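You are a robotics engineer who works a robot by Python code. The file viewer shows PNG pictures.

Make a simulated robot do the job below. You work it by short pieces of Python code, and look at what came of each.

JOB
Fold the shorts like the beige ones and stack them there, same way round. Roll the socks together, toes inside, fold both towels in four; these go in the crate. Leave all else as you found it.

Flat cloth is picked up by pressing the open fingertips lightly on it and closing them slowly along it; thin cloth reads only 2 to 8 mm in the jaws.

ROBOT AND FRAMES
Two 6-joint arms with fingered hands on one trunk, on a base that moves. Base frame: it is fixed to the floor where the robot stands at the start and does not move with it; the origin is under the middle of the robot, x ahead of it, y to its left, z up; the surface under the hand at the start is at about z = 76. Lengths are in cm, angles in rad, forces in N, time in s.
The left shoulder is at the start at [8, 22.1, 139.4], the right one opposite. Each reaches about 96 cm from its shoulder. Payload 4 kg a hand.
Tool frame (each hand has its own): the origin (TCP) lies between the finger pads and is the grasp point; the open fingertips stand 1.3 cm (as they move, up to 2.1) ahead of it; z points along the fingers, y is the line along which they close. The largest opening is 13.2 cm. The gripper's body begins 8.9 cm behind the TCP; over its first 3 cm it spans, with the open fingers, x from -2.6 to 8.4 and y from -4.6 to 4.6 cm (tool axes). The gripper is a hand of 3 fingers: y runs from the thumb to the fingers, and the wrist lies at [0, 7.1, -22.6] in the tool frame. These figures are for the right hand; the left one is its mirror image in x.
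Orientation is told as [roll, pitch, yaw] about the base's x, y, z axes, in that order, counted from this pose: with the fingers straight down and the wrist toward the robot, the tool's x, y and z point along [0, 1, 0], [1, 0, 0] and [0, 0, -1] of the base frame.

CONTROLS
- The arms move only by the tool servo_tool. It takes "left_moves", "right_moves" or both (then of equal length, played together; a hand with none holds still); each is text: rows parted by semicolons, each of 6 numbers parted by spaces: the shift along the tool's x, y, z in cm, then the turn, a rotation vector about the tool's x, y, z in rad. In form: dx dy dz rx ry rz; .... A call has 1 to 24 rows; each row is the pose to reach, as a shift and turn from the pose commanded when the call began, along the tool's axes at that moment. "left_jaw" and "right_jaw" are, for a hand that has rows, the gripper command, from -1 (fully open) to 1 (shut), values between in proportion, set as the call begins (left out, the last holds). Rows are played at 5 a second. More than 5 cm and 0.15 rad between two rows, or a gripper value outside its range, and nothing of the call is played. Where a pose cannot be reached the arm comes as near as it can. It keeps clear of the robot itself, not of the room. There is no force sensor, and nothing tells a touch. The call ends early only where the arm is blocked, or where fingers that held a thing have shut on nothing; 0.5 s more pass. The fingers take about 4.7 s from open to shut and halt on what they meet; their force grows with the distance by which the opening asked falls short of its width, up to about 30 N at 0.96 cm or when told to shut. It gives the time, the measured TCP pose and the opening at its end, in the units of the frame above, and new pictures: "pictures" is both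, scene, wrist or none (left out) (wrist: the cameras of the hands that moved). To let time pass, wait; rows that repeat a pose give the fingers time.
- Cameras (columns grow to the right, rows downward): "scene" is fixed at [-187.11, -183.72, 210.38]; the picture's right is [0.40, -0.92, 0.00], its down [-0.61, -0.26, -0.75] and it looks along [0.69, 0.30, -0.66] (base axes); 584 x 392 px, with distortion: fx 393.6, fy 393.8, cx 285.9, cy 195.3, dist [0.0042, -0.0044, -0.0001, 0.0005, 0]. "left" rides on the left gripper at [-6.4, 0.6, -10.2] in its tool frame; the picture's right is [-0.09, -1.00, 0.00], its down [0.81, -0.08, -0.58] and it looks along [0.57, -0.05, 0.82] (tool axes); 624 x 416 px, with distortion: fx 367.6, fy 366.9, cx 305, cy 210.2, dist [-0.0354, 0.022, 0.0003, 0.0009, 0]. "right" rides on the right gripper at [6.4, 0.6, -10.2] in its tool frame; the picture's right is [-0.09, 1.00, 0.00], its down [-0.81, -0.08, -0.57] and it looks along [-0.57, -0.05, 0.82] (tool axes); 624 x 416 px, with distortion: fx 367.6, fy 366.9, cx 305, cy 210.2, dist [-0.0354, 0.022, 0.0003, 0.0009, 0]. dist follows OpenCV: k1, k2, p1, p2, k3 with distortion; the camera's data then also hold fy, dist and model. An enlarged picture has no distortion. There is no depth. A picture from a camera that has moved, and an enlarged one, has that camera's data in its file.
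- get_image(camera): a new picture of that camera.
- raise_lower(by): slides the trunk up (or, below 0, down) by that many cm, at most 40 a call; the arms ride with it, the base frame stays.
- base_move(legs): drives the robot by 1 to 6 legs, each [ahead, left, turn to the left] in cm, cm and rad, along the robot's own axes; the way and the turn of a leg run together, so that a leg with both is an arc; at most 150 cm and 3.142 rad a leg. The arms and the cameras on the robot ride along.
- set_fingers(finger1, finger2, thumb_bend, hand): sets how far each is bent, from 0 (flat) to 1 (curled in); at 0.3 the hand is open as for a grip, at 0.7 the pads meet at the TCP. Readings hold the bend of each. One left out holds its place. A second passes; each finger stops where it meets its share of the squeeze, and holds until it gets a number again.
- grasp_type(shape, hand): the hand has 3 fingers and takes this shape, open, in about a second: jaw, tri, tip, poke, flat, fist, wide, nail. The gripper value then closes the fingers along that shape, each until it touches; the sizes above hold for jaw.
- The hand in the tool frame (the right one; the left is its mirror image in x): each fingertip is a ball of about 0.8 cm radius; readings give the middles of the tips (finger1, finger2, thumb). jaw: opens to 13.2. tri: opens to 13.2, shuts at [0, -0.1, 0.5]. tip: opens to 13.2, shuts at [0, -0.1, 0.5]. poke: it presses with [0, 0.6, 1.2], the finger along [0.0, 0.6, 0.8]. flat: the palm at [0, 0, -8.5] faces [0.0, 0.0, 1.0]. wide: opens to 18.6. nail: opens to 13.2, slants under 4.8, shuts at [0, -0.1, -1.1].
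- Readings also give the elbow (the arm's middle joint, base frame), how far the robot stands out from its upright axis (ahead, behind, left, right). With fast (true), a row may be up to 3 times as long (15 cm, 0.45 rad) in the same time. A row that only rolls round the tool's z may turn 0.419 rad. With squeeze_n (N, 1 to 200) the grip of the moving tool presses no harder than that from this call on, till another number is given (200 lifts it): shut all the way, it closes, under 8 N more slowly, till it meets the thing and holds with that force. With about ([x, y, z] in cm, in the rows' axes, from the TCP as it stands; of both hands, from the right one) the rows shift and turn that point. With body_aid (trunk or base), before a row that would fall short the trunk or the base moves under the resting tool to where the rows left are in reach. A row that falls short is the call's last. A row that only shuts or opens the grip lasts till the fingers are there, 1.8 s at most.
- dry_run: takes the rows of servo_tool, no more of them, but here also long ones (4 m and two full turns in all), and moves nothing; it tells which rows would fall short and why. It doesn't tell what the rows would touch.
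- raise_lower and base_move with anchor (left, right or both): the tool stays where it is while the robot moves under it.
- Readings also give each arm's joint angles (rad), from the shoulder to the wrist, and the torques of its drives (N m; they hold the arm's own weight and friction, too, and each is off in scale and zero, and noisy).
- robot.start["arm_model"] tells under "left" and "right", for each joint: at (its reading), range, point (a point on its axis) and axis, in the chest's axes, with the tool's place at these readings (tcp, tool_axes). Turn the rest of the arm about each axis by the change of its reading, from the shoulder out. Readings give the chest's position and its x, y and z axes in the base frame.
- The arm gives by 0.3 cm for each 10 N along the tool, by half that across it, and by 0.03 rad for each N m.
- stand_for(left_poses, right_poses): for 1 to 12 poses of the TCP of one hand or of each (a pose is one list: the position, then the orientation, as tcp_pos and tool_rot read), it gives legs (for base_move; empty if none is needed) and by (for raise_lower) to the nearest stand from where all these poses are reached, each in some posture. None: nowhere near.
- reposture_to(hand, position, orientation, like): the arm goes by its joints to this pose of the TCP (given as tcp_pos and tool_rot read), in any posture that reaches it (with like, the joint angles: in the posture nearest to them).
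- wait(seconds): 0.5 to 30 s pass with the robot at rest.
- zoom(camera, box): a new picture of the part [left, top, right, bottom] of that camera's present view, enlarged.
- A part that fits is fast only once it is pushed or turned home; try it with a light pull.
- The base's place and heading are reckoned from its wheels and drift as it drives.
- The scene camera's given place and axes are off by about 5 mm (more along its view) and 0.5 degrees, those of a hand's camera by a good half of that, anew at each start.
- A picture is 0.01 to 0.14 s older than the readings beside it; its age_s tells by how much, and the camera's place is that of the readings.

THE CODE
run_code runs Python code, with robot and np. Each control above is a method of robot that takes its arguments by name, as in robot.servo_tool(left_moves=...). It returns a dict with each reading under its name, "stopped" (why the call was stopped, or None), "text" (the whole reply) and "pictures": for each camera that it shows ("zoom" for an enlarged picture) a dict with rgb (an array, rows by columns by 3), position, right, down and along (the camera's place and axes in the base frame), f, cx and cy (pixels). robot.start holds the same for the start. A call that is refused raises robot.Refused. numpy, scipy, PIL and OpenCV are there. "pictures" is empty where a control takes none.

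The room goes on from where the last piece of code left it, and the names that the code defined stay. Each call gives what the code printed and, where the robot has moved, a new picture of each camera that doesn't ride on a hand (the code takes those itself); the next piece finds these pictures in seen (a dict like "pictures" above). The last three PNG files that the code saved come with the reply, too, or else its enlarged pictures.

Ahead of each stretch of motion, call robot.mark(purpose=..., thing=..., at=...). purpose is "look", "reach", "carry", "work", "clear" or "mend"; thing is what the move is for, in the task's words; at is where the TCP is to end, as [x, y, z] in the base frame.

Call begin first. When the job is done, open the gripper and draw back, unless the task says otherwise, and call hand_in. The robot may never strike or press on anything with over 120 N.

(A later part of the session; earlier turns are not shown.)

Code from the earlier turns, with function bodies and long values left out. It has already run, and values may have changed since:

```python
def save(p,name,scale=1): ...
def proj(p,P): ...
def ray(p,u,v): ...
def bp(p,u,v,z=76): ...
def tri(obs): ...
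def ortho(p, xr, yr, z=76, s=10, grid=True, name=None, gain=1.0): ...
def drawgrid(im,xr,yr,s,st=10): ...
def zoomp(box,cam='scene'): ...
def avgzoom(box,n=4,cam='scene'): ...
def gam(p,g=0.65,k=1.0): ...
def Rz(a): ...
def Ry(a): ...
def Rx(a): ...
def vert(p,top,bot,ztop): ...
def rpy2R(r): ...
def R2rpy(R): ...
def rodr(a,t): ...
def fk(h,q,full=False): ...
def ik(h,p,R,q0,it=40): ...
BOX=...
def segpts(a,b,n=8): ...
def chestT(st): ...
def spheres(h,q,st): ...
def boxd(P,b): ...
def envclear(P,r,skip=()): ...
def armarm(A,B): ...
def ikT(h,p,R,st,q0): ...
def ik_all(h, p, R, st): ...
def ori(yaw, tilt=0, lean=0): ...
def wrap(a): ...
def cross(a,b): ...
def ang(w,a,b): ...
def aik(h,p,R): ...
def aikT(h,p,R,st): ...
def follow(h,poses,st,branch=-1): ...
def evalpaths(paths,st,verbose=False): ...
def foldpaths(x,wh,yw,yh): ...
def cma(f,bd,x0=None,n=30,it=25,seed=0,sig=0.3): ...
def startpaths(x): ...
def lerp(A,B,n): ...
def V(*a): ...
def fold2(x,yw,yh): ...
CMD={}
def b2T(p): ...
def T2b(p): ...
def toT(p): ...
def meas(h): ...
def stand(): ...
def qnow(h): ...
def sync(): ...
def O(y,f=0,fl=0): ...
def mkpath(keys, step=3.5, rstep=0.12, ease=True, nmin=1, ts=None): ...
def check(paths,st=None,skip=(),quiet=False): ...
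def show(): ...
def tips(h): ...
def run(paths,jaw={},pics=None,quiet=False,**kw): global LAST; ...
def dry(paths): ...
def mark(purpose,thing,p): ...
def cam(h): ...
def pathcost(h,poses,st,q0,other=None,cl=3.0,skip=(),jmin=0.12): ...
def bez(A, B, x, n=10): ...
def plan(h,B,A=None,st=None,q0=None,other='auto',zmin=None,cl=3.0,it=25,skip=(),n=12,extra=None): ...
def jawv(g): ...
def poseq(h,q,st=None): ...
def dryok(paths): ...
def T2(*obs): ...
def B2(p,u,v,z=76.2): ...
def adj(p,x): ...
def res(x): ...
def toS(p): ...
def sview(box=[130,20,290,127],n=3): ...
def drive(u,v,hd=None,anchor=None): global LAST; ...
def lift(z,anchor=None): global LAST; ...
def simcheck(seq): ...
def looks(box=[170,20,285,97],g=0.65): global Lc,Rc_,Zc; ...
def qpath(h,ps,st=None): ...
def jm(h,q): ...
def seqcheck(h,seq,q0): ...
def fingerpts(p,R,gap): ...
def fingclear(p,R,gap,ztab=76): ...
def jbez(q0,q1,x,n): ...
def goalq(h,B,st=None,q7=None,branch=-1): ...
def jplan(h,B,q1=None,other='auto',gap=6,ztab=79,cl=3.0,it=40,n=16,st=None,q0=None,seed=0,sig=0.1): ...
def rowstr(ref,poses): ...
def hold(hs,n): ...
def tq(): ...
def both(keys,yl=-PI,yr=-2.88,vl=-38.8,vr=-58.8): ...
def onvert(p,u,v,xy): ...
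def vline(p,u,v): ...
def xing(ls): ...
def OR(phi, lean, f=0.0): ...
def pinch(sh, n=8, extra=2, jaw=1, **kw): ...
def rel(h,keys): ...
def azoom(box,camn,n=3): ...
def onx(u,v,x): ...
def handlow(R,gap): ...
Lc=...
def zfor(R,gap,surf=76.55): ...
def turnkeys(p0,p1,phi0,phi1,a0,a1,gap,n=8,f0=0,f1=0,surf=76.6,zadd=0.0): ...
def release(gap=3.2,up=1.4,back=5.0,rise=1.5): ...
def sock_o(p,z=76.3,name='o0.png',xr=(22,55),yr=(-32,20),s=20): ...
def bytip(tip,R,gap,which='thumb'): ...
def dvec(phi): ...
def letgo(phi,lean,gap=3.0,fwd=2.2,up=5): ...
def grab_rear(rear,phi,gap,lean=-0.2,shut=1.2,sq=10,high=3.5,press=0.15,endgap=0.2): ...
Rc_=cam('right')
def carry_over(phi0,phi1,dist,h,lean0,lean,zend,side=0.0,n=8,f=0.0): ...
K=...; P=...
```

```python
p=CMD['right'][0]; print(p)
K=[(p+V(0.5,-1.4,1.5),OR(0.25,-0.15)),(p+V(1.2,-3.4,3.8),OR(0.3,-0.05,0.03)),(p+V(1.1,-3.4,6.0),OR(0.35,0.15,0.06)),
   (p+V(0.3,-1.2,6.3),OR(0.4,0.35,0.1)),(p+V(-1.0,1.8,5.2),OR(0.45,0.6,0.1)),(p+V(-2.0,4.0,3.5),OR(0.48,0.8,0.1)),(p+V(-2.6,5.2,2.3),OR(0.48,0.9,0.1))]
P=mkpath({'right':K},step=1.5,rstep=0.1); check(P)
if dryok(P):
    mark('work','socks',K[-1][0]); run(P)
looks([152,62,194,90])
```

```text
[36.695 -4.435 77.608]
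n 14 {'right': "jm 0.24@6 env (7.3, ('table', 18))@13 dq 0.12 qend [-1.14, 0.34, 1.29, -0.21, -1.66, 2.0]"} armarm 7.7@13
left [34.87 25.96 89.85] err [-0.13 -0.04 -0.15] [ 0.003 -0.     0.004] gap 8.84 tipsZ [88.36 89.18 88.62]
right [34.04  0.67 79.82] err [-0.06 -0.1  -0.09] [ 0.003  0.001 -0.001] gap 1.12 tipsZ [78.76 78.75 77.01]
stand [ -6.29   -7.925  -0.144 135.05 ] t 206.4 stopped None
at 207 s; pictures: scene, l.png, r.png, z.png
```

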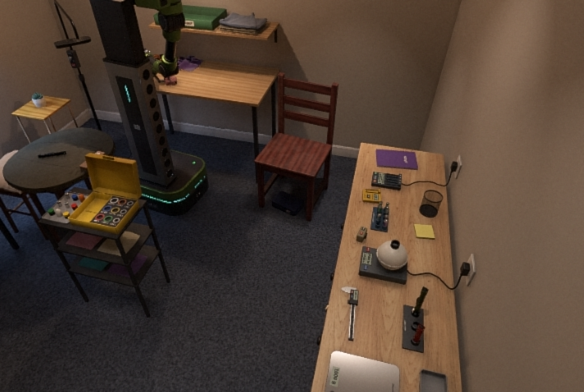

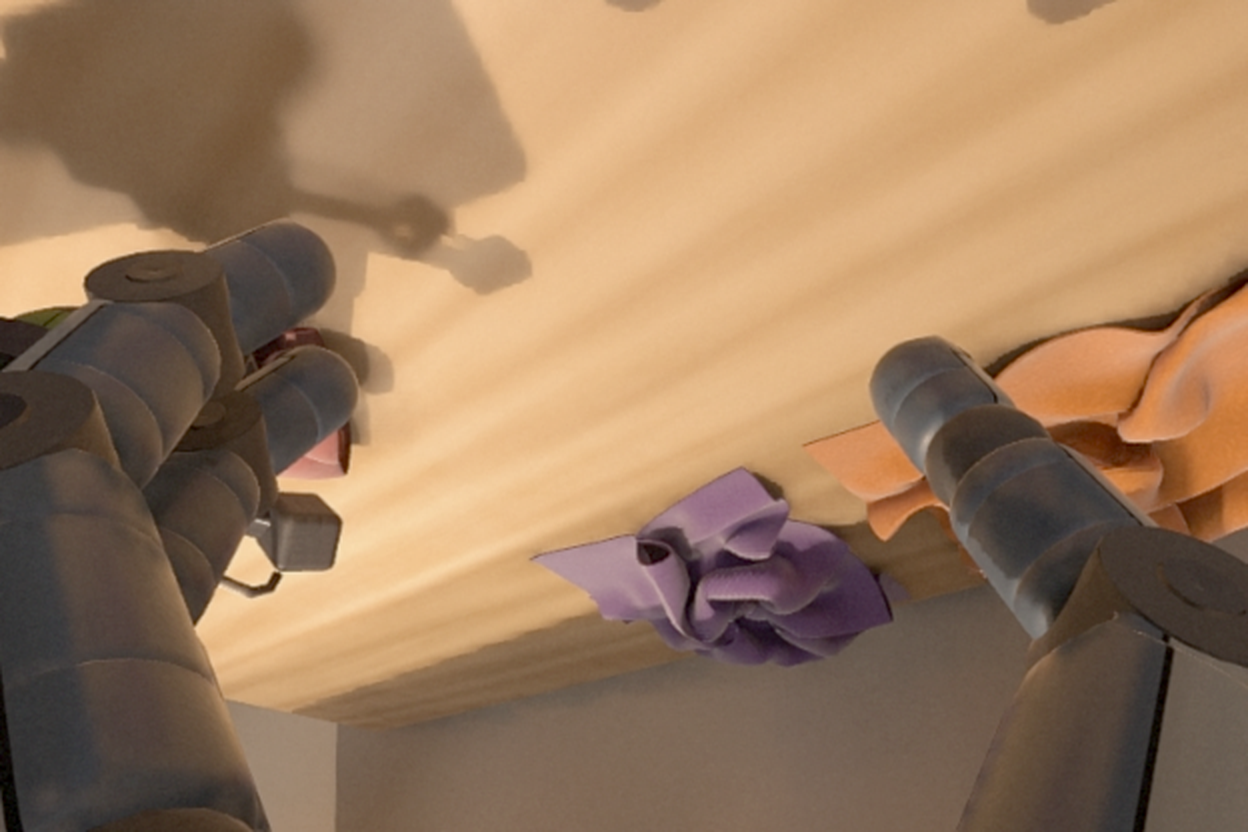

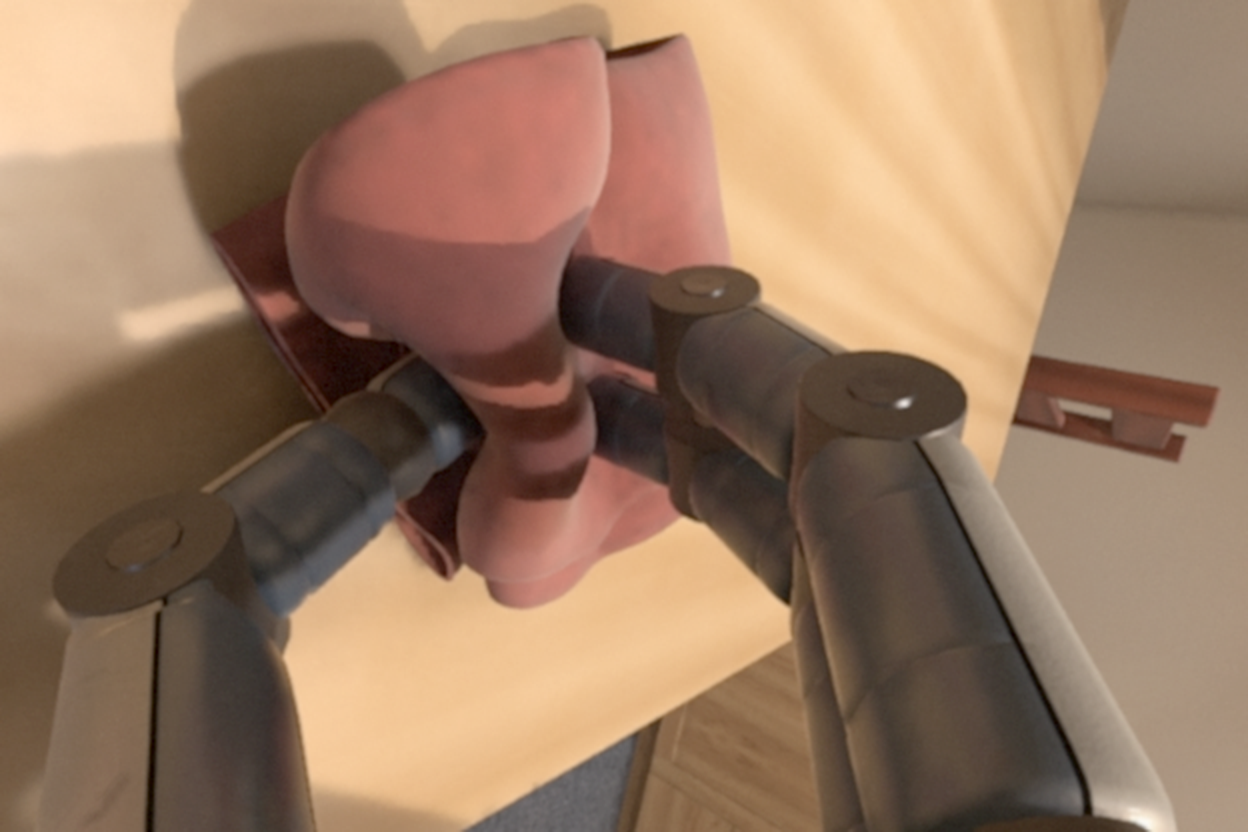

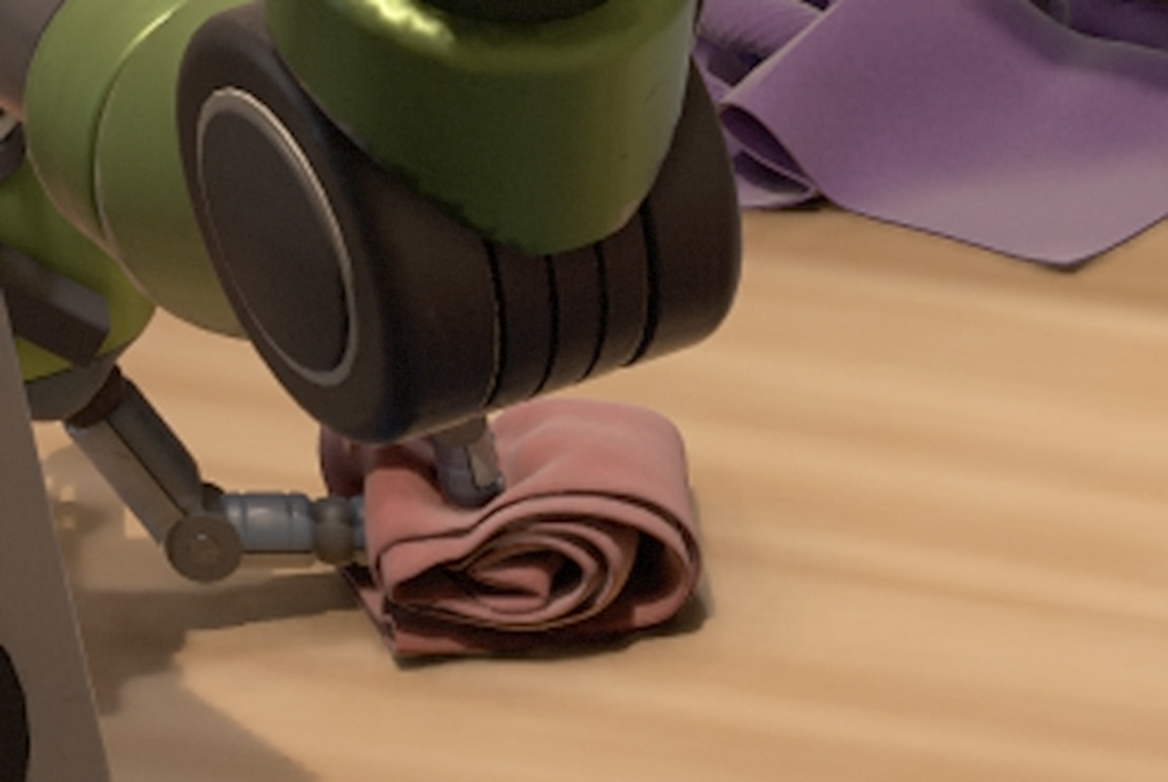

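```python
print(BOX)
st=stand()
for zt in (135,145,155):
  for f in (0.3,0.5,0.7,0.9,1.1):
    row=[]
    for (u,v,z) in [(34,-2,78),(42,-15,105),(46,-20,123),(64,-22,123),(66,-22,114)]:
        s_=np.array(st); s_[3]=zt
        R=OR(0.45 if z<80 else 0.2,0,f)
        s=aikT('right',V(u,v,z),R,s_)
        if s:
            q=min(s,key=lambda x:np.abs(wrap(x-qnow('right'))).sum())
            row.append('%.2f/%.1f'%(jm('right',q),envclear(*spheres('right',q,s_))[0]))
        else: row.append('no')
    print(zt,f,row)
```

```text
{'shelf': ([50.9, -72.2, 109.1], [83, 19, 111.2]), 'crate': ([53.5, -31, 111], [82, 14.5, 117.5]), 'stack': ([53.6, -66, 111], [79, -35.3, 114]), 'wall': ([82.1, -200, 0], [100, 200, 250]), 'table': ([21.7, -72.7, 72], [82, 37.5, 76]), 'chair': ([33, -120, 0], [46, -82, 93]), 'brR': ([78, -70, 96], [82, -66, 109]), 'brL': ([78, 14, 96], [82, 18, 109]), 'brR2': ([55, -70, 107.5], [82, -66, 109]), 'brL2': ([55, 11, 107.5], [82, 17, 109]), 'lampA': ([-32, 15, 120], [-12, 31, 137]), 'lampB': ([-22, 23, 116], [-2, 41, 135]), 'lampC': ([-12, 32, 112], [9, 56, 136]), 'pole': ([4, 49, 0], [15, 60, 136])}
135 0.3 ['0.60/8.9', '-0.05/5.8', '-0.30/14.2', '-0.07/10.9', '0.05/1.9']
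135 0.5 ['0.76/8.1', '0.10/7.9', '-0.22/14.7', '0.01/10.1', '0.14/1.1']
135 0.7 ['0.74/6.9', '0.18/9.6', '-0.11/15.0', '0.12/8.9', '0.26/-0.1']
135 0.9 ['0.77/5.4', '0.14/10.4', '0.05/15.1', '0.26/7.4', '0.41/-1.6']
135 1.1 ['0.82/3.7', '0.14/11.1', '0.04/14.9', '0.43/5.7', '0.58/-3.3']
145 0.3 ['0.82/8.9', '0.16/5.8', '-0.20/14.2', '0.02/10.9', '0.18/1.9']
145 0.5 ['0.81/8.1', '0.34/7.9', '-0.08/14.7', '0.12/10.1', '0.28/1.1']
145 0.7 ['0.77/6.9', '0.34/9.6', '0.06/15.0', '0.25/8.9', '0.41/-0.1']
145 0.9 ['0.77/5.4', '0.33/10.4', '0.14/15.1', '0.40/7.4', '0.56/-1.6']
145 1.1 ['-0.11/3.7', '0.36/11.1', '0.11/14.9', '0.57/5.7', '0.73/-3.3']
155 0.3 ['0.92/8.9', '0.38/5.8', '-0.04/14.2', '0.15/10.9', '0.34/1.9']
155 0.5 ['0.95/8.1', '0.57/7.9', '0.10/14.7', '0.26/10.1', '0.44/1.1']
155 0.7 ['0.89/6.9', '0.57/9.6', '0.28/15.0', '0.40/8.9', '0.57/-0.1']
155 0.9 ['-0.04/5.4', '0.58/10.4', '0.26/15.1', '0.56/7.4', '0.72/-1.6']
155 1.1 ['0.49/3.7', '0.55/11.1', '0.27/14.9', '0.73/5.7', '0.87/-3.3']
at 207 s; pictures: none, as the robot has not moved
```

```python
mark('reach','socks',V(34.5,-1,85))
p,R=CMD['right']; d=dvec(0.48)
K=[(p+d*1.0+V(0,0,0.5),OR(0.48,0.78,0.1)),(p+d*2.0+V(0,0,1.0),OR(0.48,0.55,0.12))]
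P=mkpath({'right':K},step=0.4,rstep=0.06,ease=False); check(P); run(P,jaw={'right':jawv(3.2)},quiet=True)
K=[(p+d*3+V(0,0,3.4),OR(0.48,0.35,0.2)),(p+d*1.5+V(0,0,5.4),OR(0.48,0.15,0.3))]
P=mkpath({'right':K},step=1.5,rstep=0.1); check(P); run(P,quiet=True)
K=[(V(34.3,-1,84.5),OR(0.48,0.0,0.45))]
P=mkpath({'right':K},step=0.5,rstep=0.03); check(P); run(P,jaw={'right':jawv(10)})
looks([152,62,194,90]); sock_o(Rc_,77.5,'o0.png')
```

```text
n 6 {'right': "jm 0.34@1 env (7.9, ('table', 18))@0 dq 0.06 qend [-1.04, 0.26, 1.53, 0.1, -1.65, 1.94]"} armarm 7.8@0
n 5 {'right': "jm 0.37@0 env (11.8, ('table', 18))@0 dq 0.09 qend [-0.86, 0.1, 1.86, 0.48, -1.57, 1.77]"} armarm 11.9@0
n 8 {'right': "jm 0.46@0 env (14.8, ('table', 18))@7 dq 0.03 qend [-0.71, -0.04, 1.94, 0.67, -1.42, 1.55]"} armarm 17.2@0
left [34.87 25.96 89.84] err [-0.13 -0.04 -0.16] [ 0.003 -0.     0.005] gap 8.84 tipsZ [88.35 89.17 88.61]
right [34.27 -1.09 84.35] err [-0.03 -0.09 -0.15] [-0.002 -0.001 -0.   ] gap 10.11 tipsZ [83.52 82.43 83.09]
stand [ -6.29   -7.986  -0.144 135.05 ] t 212.2 stopped None
at 212 s; pictures: scene, r.png, z.png, o0.png
```

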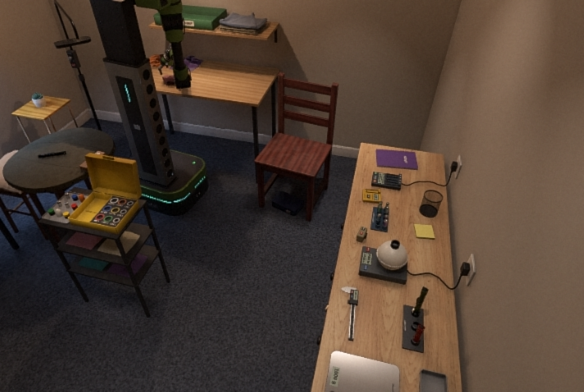

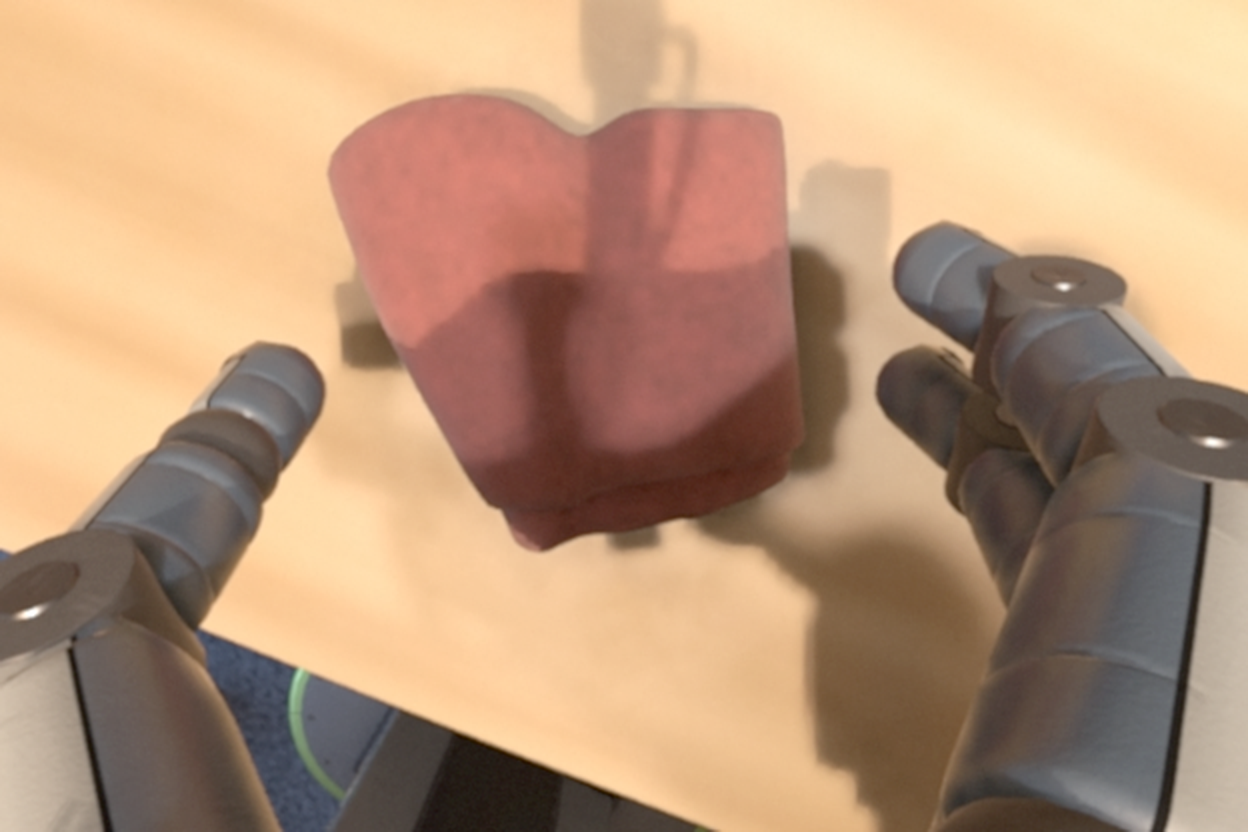

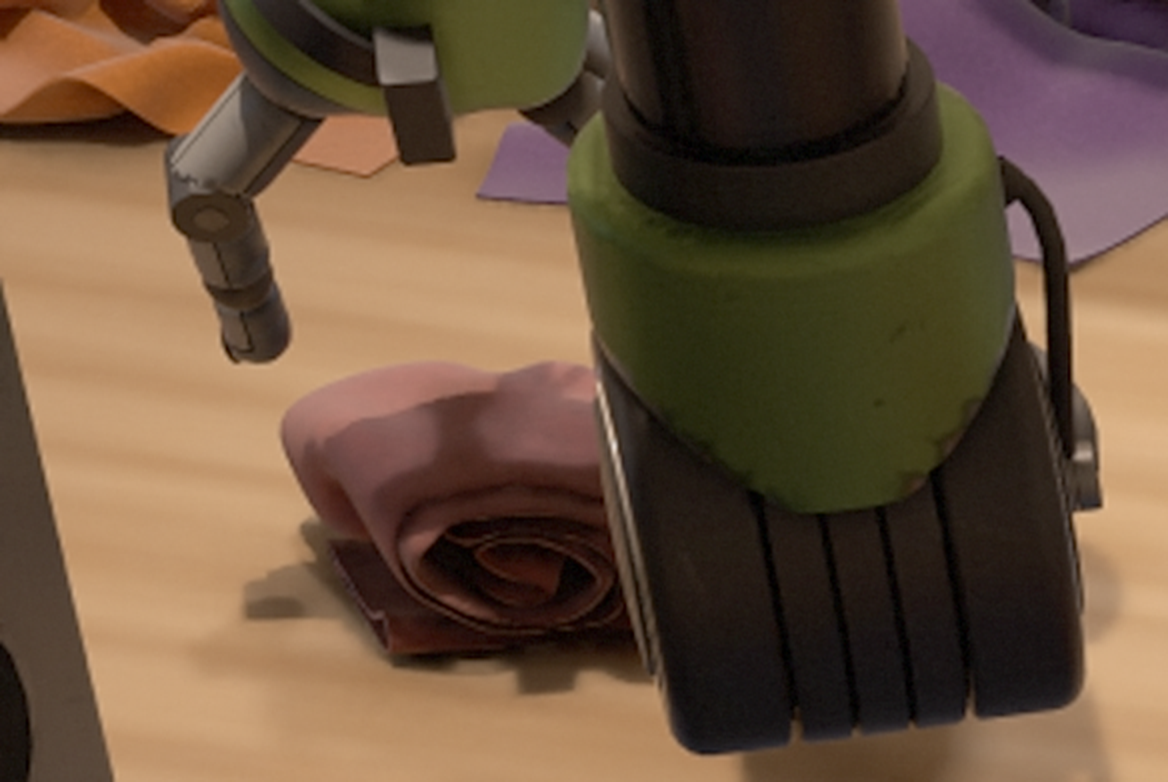

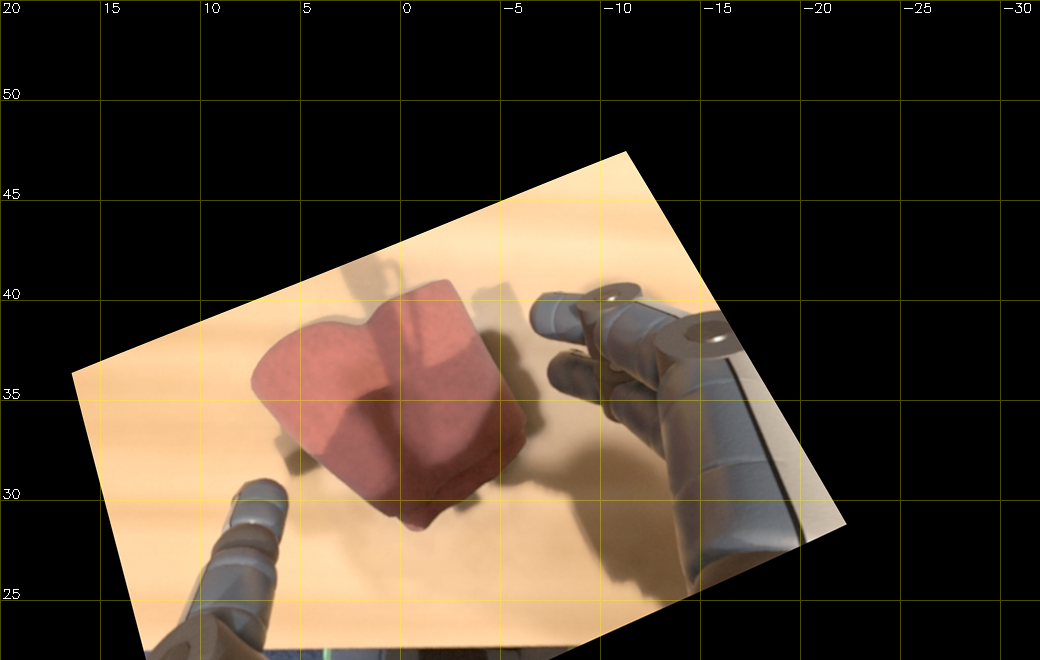

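```python
R=OR(0.6,0.0,0.45); zg=zfor(R,10,76.3); print(zg)
K=[(V(34.4,-0.3,81.5),OR(0.57,0,0.45)),(V(34.5,-0.1,zg),R)]
P=mkpath({'right':K},step=1.4); check(P)
if dryok(P):
    mark('reach','socks',K[-1][0]); run(P,quiet=True)
    run(hold(['right'],3),jaw={'right':jawv(1.6)},squeeze_n=8)
looks([152,62,194,90])
```

```text
78.0721821921098
n 5 {'right': "jm 0.59@0 env (8.4, ('table', 18))@4 dq 0.06 qend [-0.7, -0.02, 1.73, 0.74, -1.36, 1.33]"} armarm 21.2@0
left [34.87 25.95 89.85] err [-0.13 -0.05 -0.15] [ 0.003 -0.     0.005] gap 8.84 tipsZ [88.36 89.18 88.62]
right [34.47 -0.15 77.97] err [-0.03 -0.05 -0.1 ] [-0.003 -0.004  0.002] gap 1.82 tipsZ [77.19 76.17 76.89]
stand [ -6.29   -7.986  -0.144 135.05 ] t 216.8 stopped None
at 218 s; pictures: scene, l.png, r.png, z.png
```

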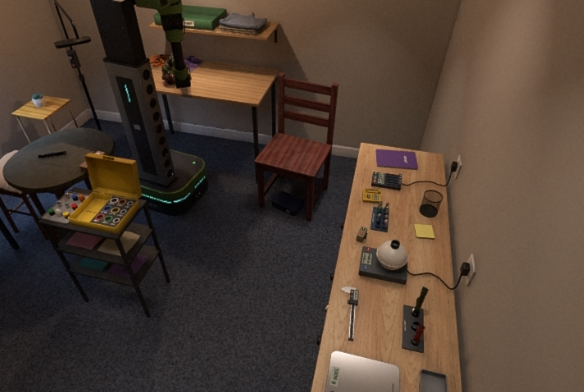

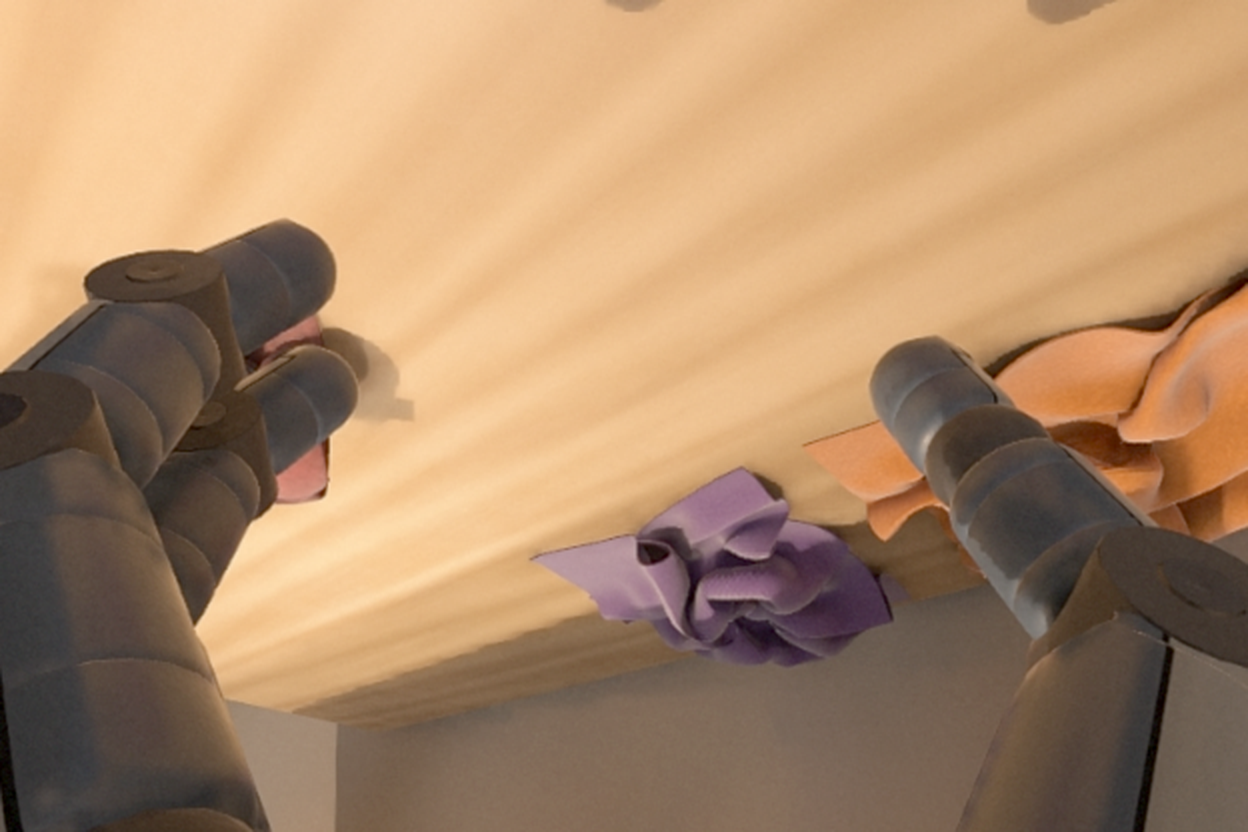

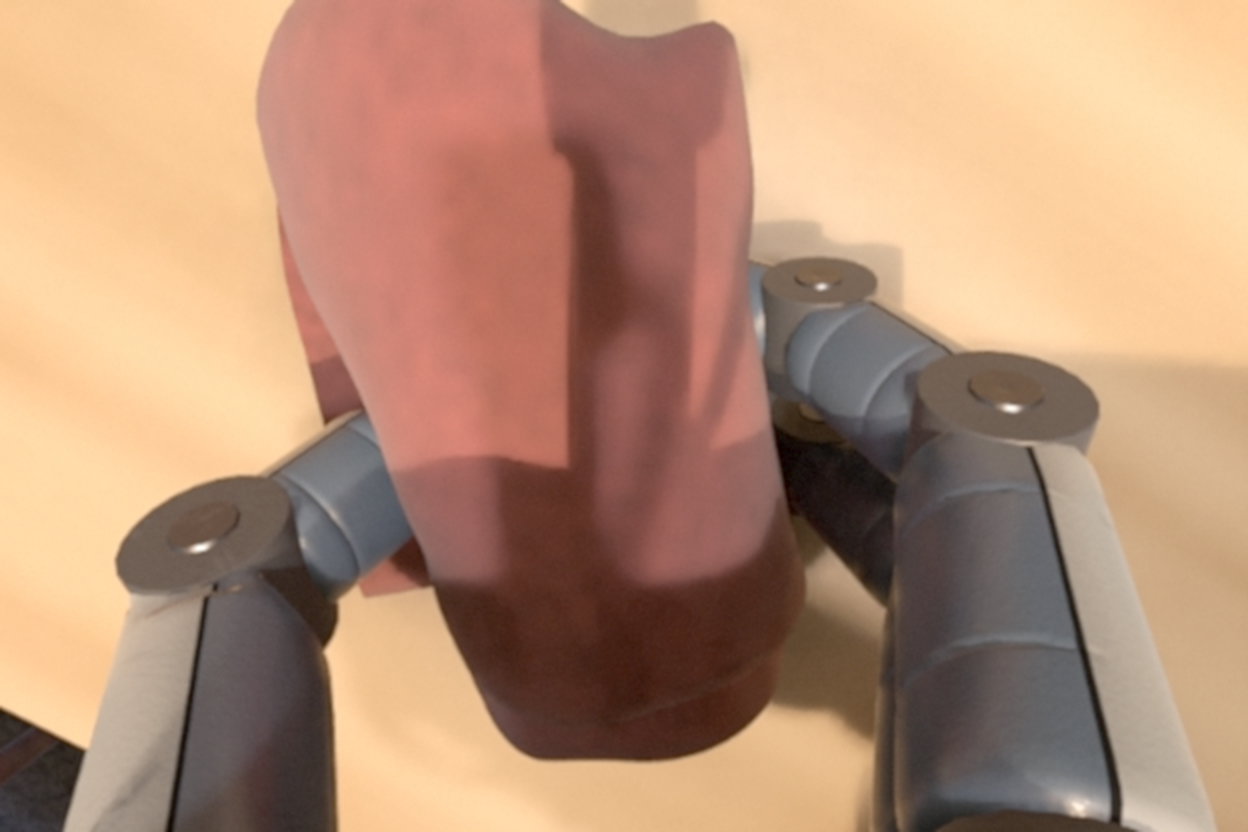

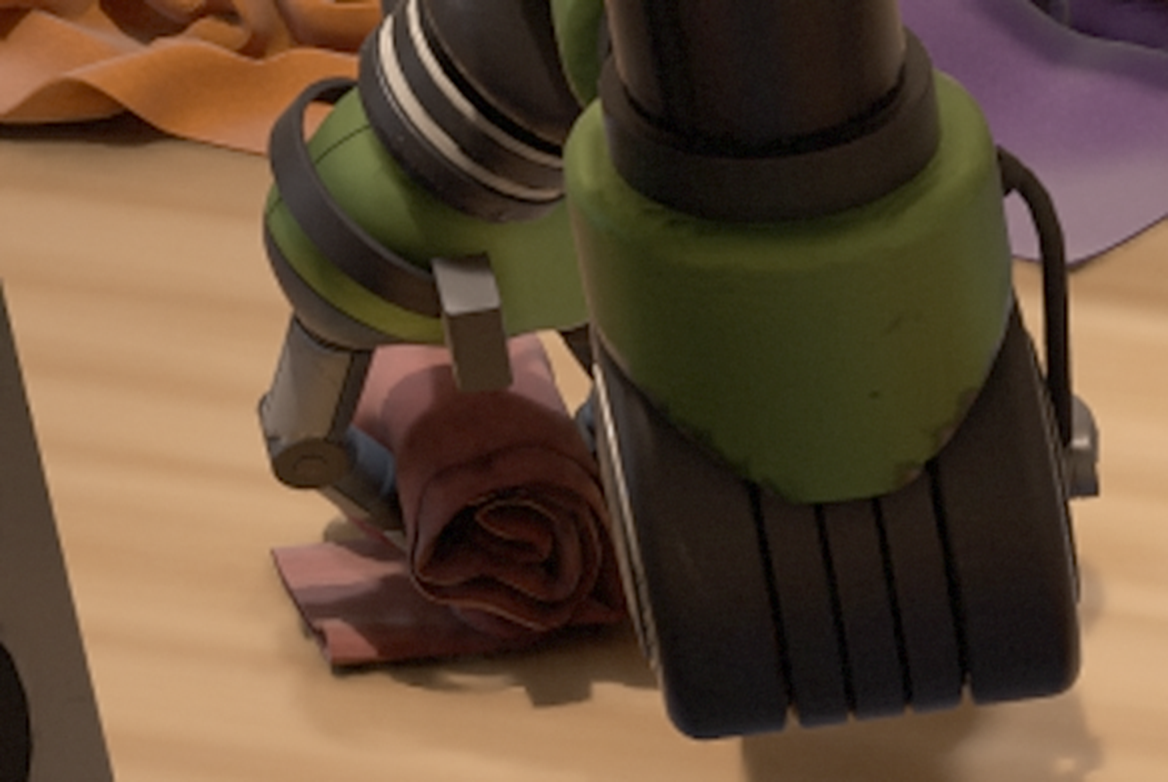

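```python
st=np.array(stand())
for dz in (0,5,10,15,20):
    s_=st.copy(); s_[3]+=dz
    print(dz,[envclear(*spheres(h,qnow(h),s_)) for h in('left','right')])
```

```text
0 [(5.4, ('lampB', 0)), (8.5, ('table', 18))]
5 [(6.4, ('lampB', 0)), (13.5, ('table', 18))]
10 [(7.1, ('lampB', 1)), (15.0, ('shelf', 19))]
15 [(7.5, ('lampB', 7)), (13.2, ('shelf', 19))]
20 [(7.0, ('lampA', 6)), (12.8, ('shelf', 19))]
at 218 s; pictures: none, as the robot has not moved
```

```python
mark('carry','socks',CMD['right'][0]+V(0,0,21))
lift(156)
looks([140,10,245,80])
K=[(V(40,-9,116),OR(0.45,0,0.6)),(V(48,-17,127),OR(0.25,0,0.8)),(V(57,-21,128),OR(0.15,0,0.75))]
P=mkpath({'right':K},step=3.2); check(P); dryok(P)
```

```text
left [ 34.96  25.95 110.73] err [0. 0. 0.] [0. 0. 0.] gap 8.84 tipsZ [109.24 110.07 109.49]
right [34.53 -0.14 98.84] err [0. 0. 0.] [0. 0. 0.] gap 1.72 tipsZ [98.06 97.02 97.74]
stand [ -6.236  -7.964  -0.144 155.92 ] t 221.1 stopped None
n 17 {'right': "jm 0.29@10 env (12.6, ('shelf', 19))@0 dq 0.06 qend [-0.16, 0.38, 1.98, 0.79, -1.67, 1.53]"} armarm 22.1@0
at 223 s; pictures: scene, l.png, r.png, z.png
```

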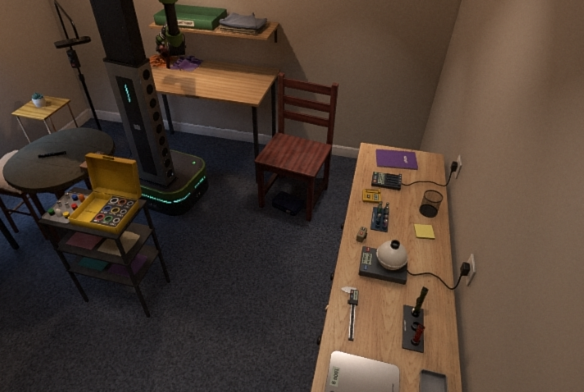

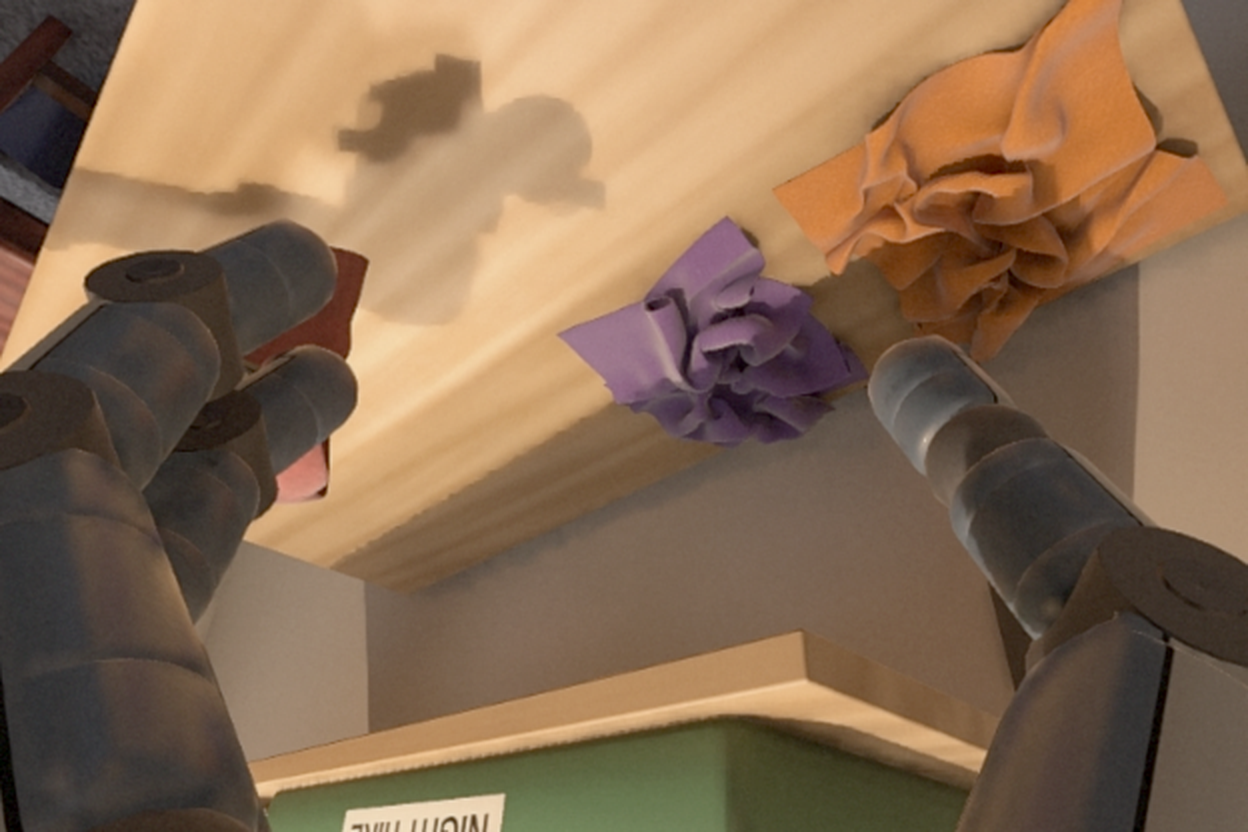

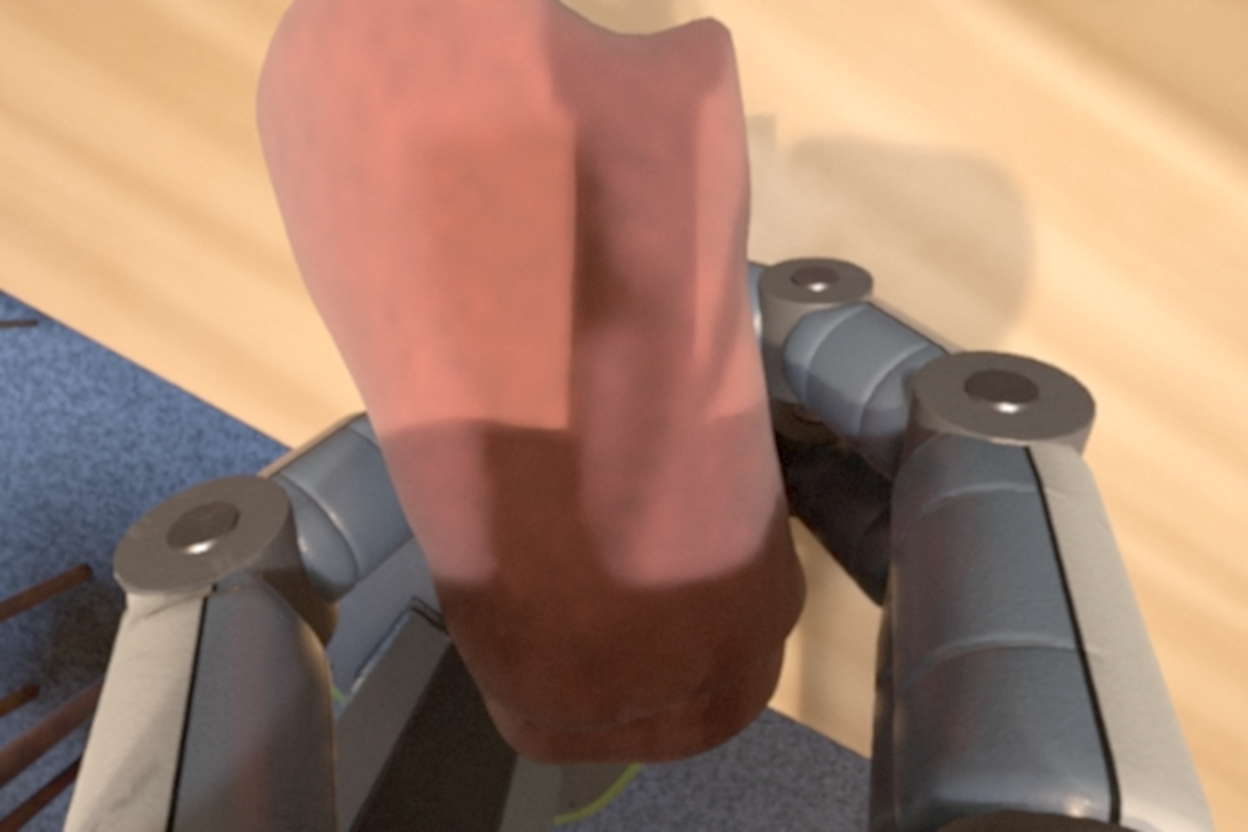

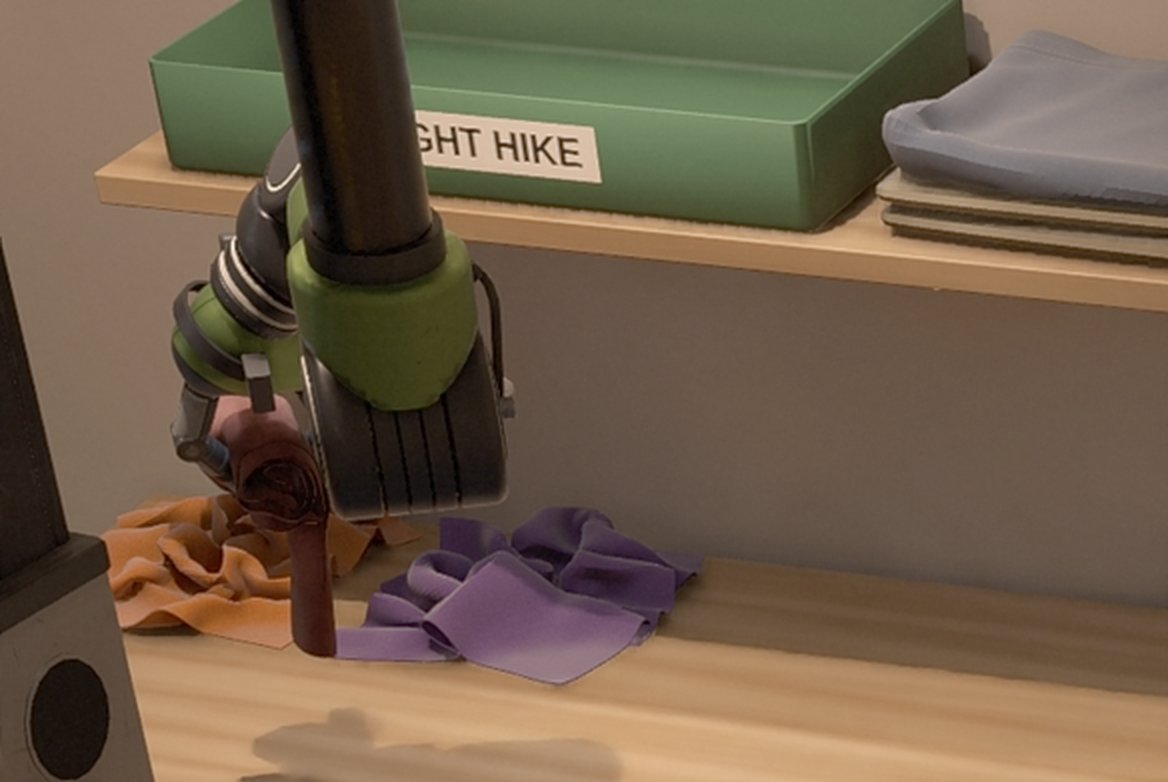

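```python
L7=Lc; Z7=Zc
L7p=azoom([265,90,455,235],'left'); L7o=azoom([375,0,624,195],'left'); Z7t=sview([148,50,208,76],4)
K=[(V(39,-6,117),OR(0.45,0,0.6)),(V(47,-12,129),OR(0.25,0,0.8)),(V(57,-14.5,129.5),OR(0.12,0,0.75)),(V(64.5,-15,125),OR(0.05,0,0.55))]
P=mkpath({'right':K},step=3.0); check(P)
if dryok(P):
    mark('carry','socks',K[-1][0]); run(P)
looks([160,0,235,45])
```

```text
n 22 {'right': "jm 0.27@11 env (11.8, ('crate', 18))@21 dq 0.10 qend [-0.3, 0.62, 1.56, 0.64, -1.57, 1.68]"} armarm 21.8@0
left [ 34.91  25.96 110.8 ] err [-0.05  0.01  0.07] [ 0.001 -0.001 -0.   ] gap 8.84 tipsZ [109.31 110.13 109.57]
right [ 64.5  -15.07 124.94] err [-0.   -0.07 -0.06] [0.002 0.    0.003] gap 1.72 tipsZ [124.35 123.02 123.85]
stand [ -6.128  -7.99   -0.144 155.93 ] t 227.8 stopped None
at 228 s; pictures: scene, l.png, r.png, z.png
```

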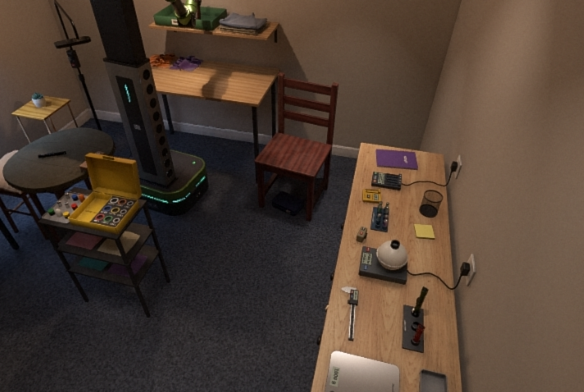

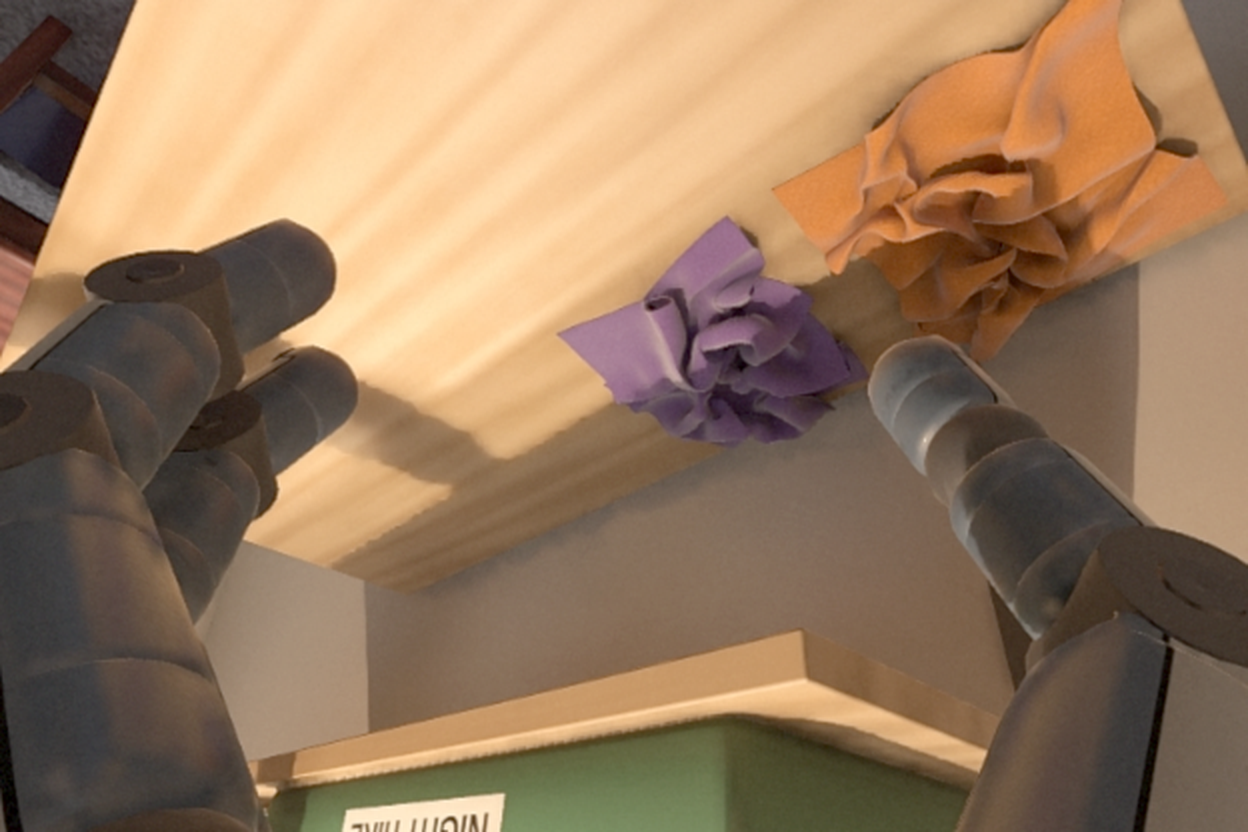

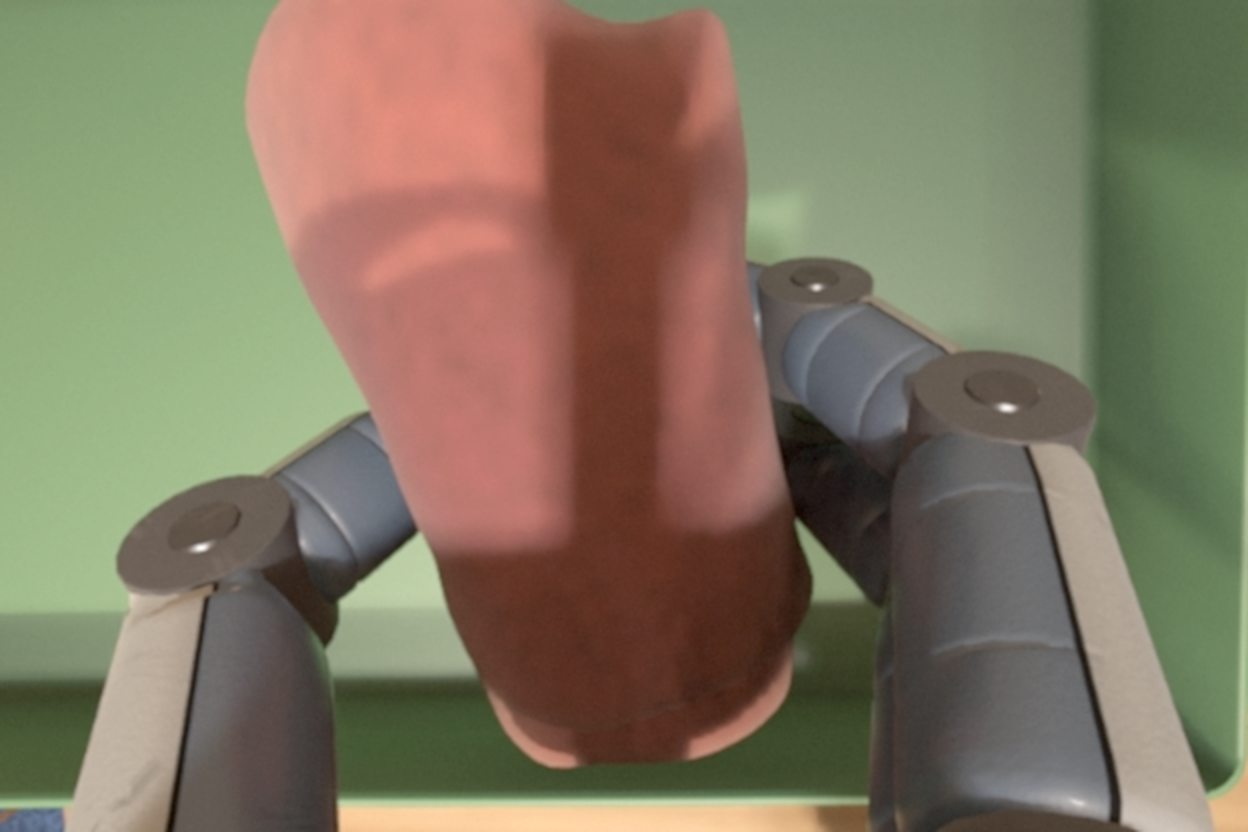

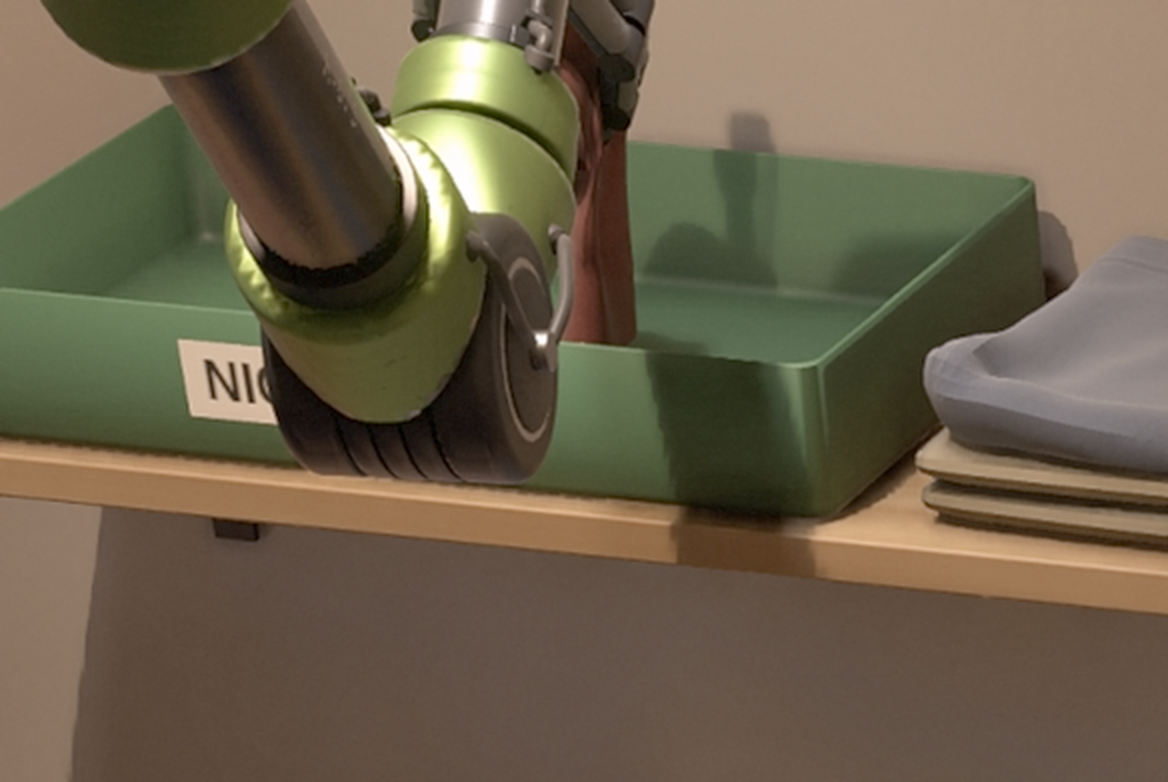

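```python
print(B2(Rc_,700,803,117.4),B2(Rc_,1244,500,117.4),B2(Rc_,1088,200,111.4),B2(Rc_,400,685,111.4))
R=OR(0.0,0,0.45); ze=zfor(R,1.7,111.4+0.5); print(ze)
K=[(V(64.5,-15.8,121),OR(0.03,0,0.5)),(V(64.5,-18.5,117.3),OR(0,-0.05,0.45)),(V(64.5,-21.2,114.9),OR(0,0,0.45)),(V(64.5,-22.6,ze),R)]
P=mkpath({'right':K},step=1.5); check(P,skip=('crate','shelf'))
if dryok(P):
    mark('carry','socks',K[-1][0]); run(P)
looks([180,0,225,30])
```

```text
[ 52.8 -16.9 117.4] [ 61.  -31.1 117.4] [ 70.1 -30.5 111.4] [ 53.6  -6.4 111.4]
113.67218219210982
n 10 {'right': "jm 0.45@0 env (11.0, ('stack', 18))@9 dq 0.03 qend [-0.17, 0.54, 1.38, 0.69, -1.48, 1.52]"} armarm 30.2@0
left [ 34.92  25.93 110.81] err [-0.03 -0.03  0.08] [ 0.001 -0.001 -0.   ] gap 8.84 tipsZ [109.32 110.14 109.58]
right [ 64.51 -22.64 113.63] err [ 0.01 -0.04 -0.04] [0.003 0.001 0.002] gap 1.72 tipsZ [112.91 111.84 112.53]
stand [ -6.124  -8.031  -0.144 155.93 ] t 230.6 stopped None
at 231 s; pictures: scene, l.png, r.png, z.png
```

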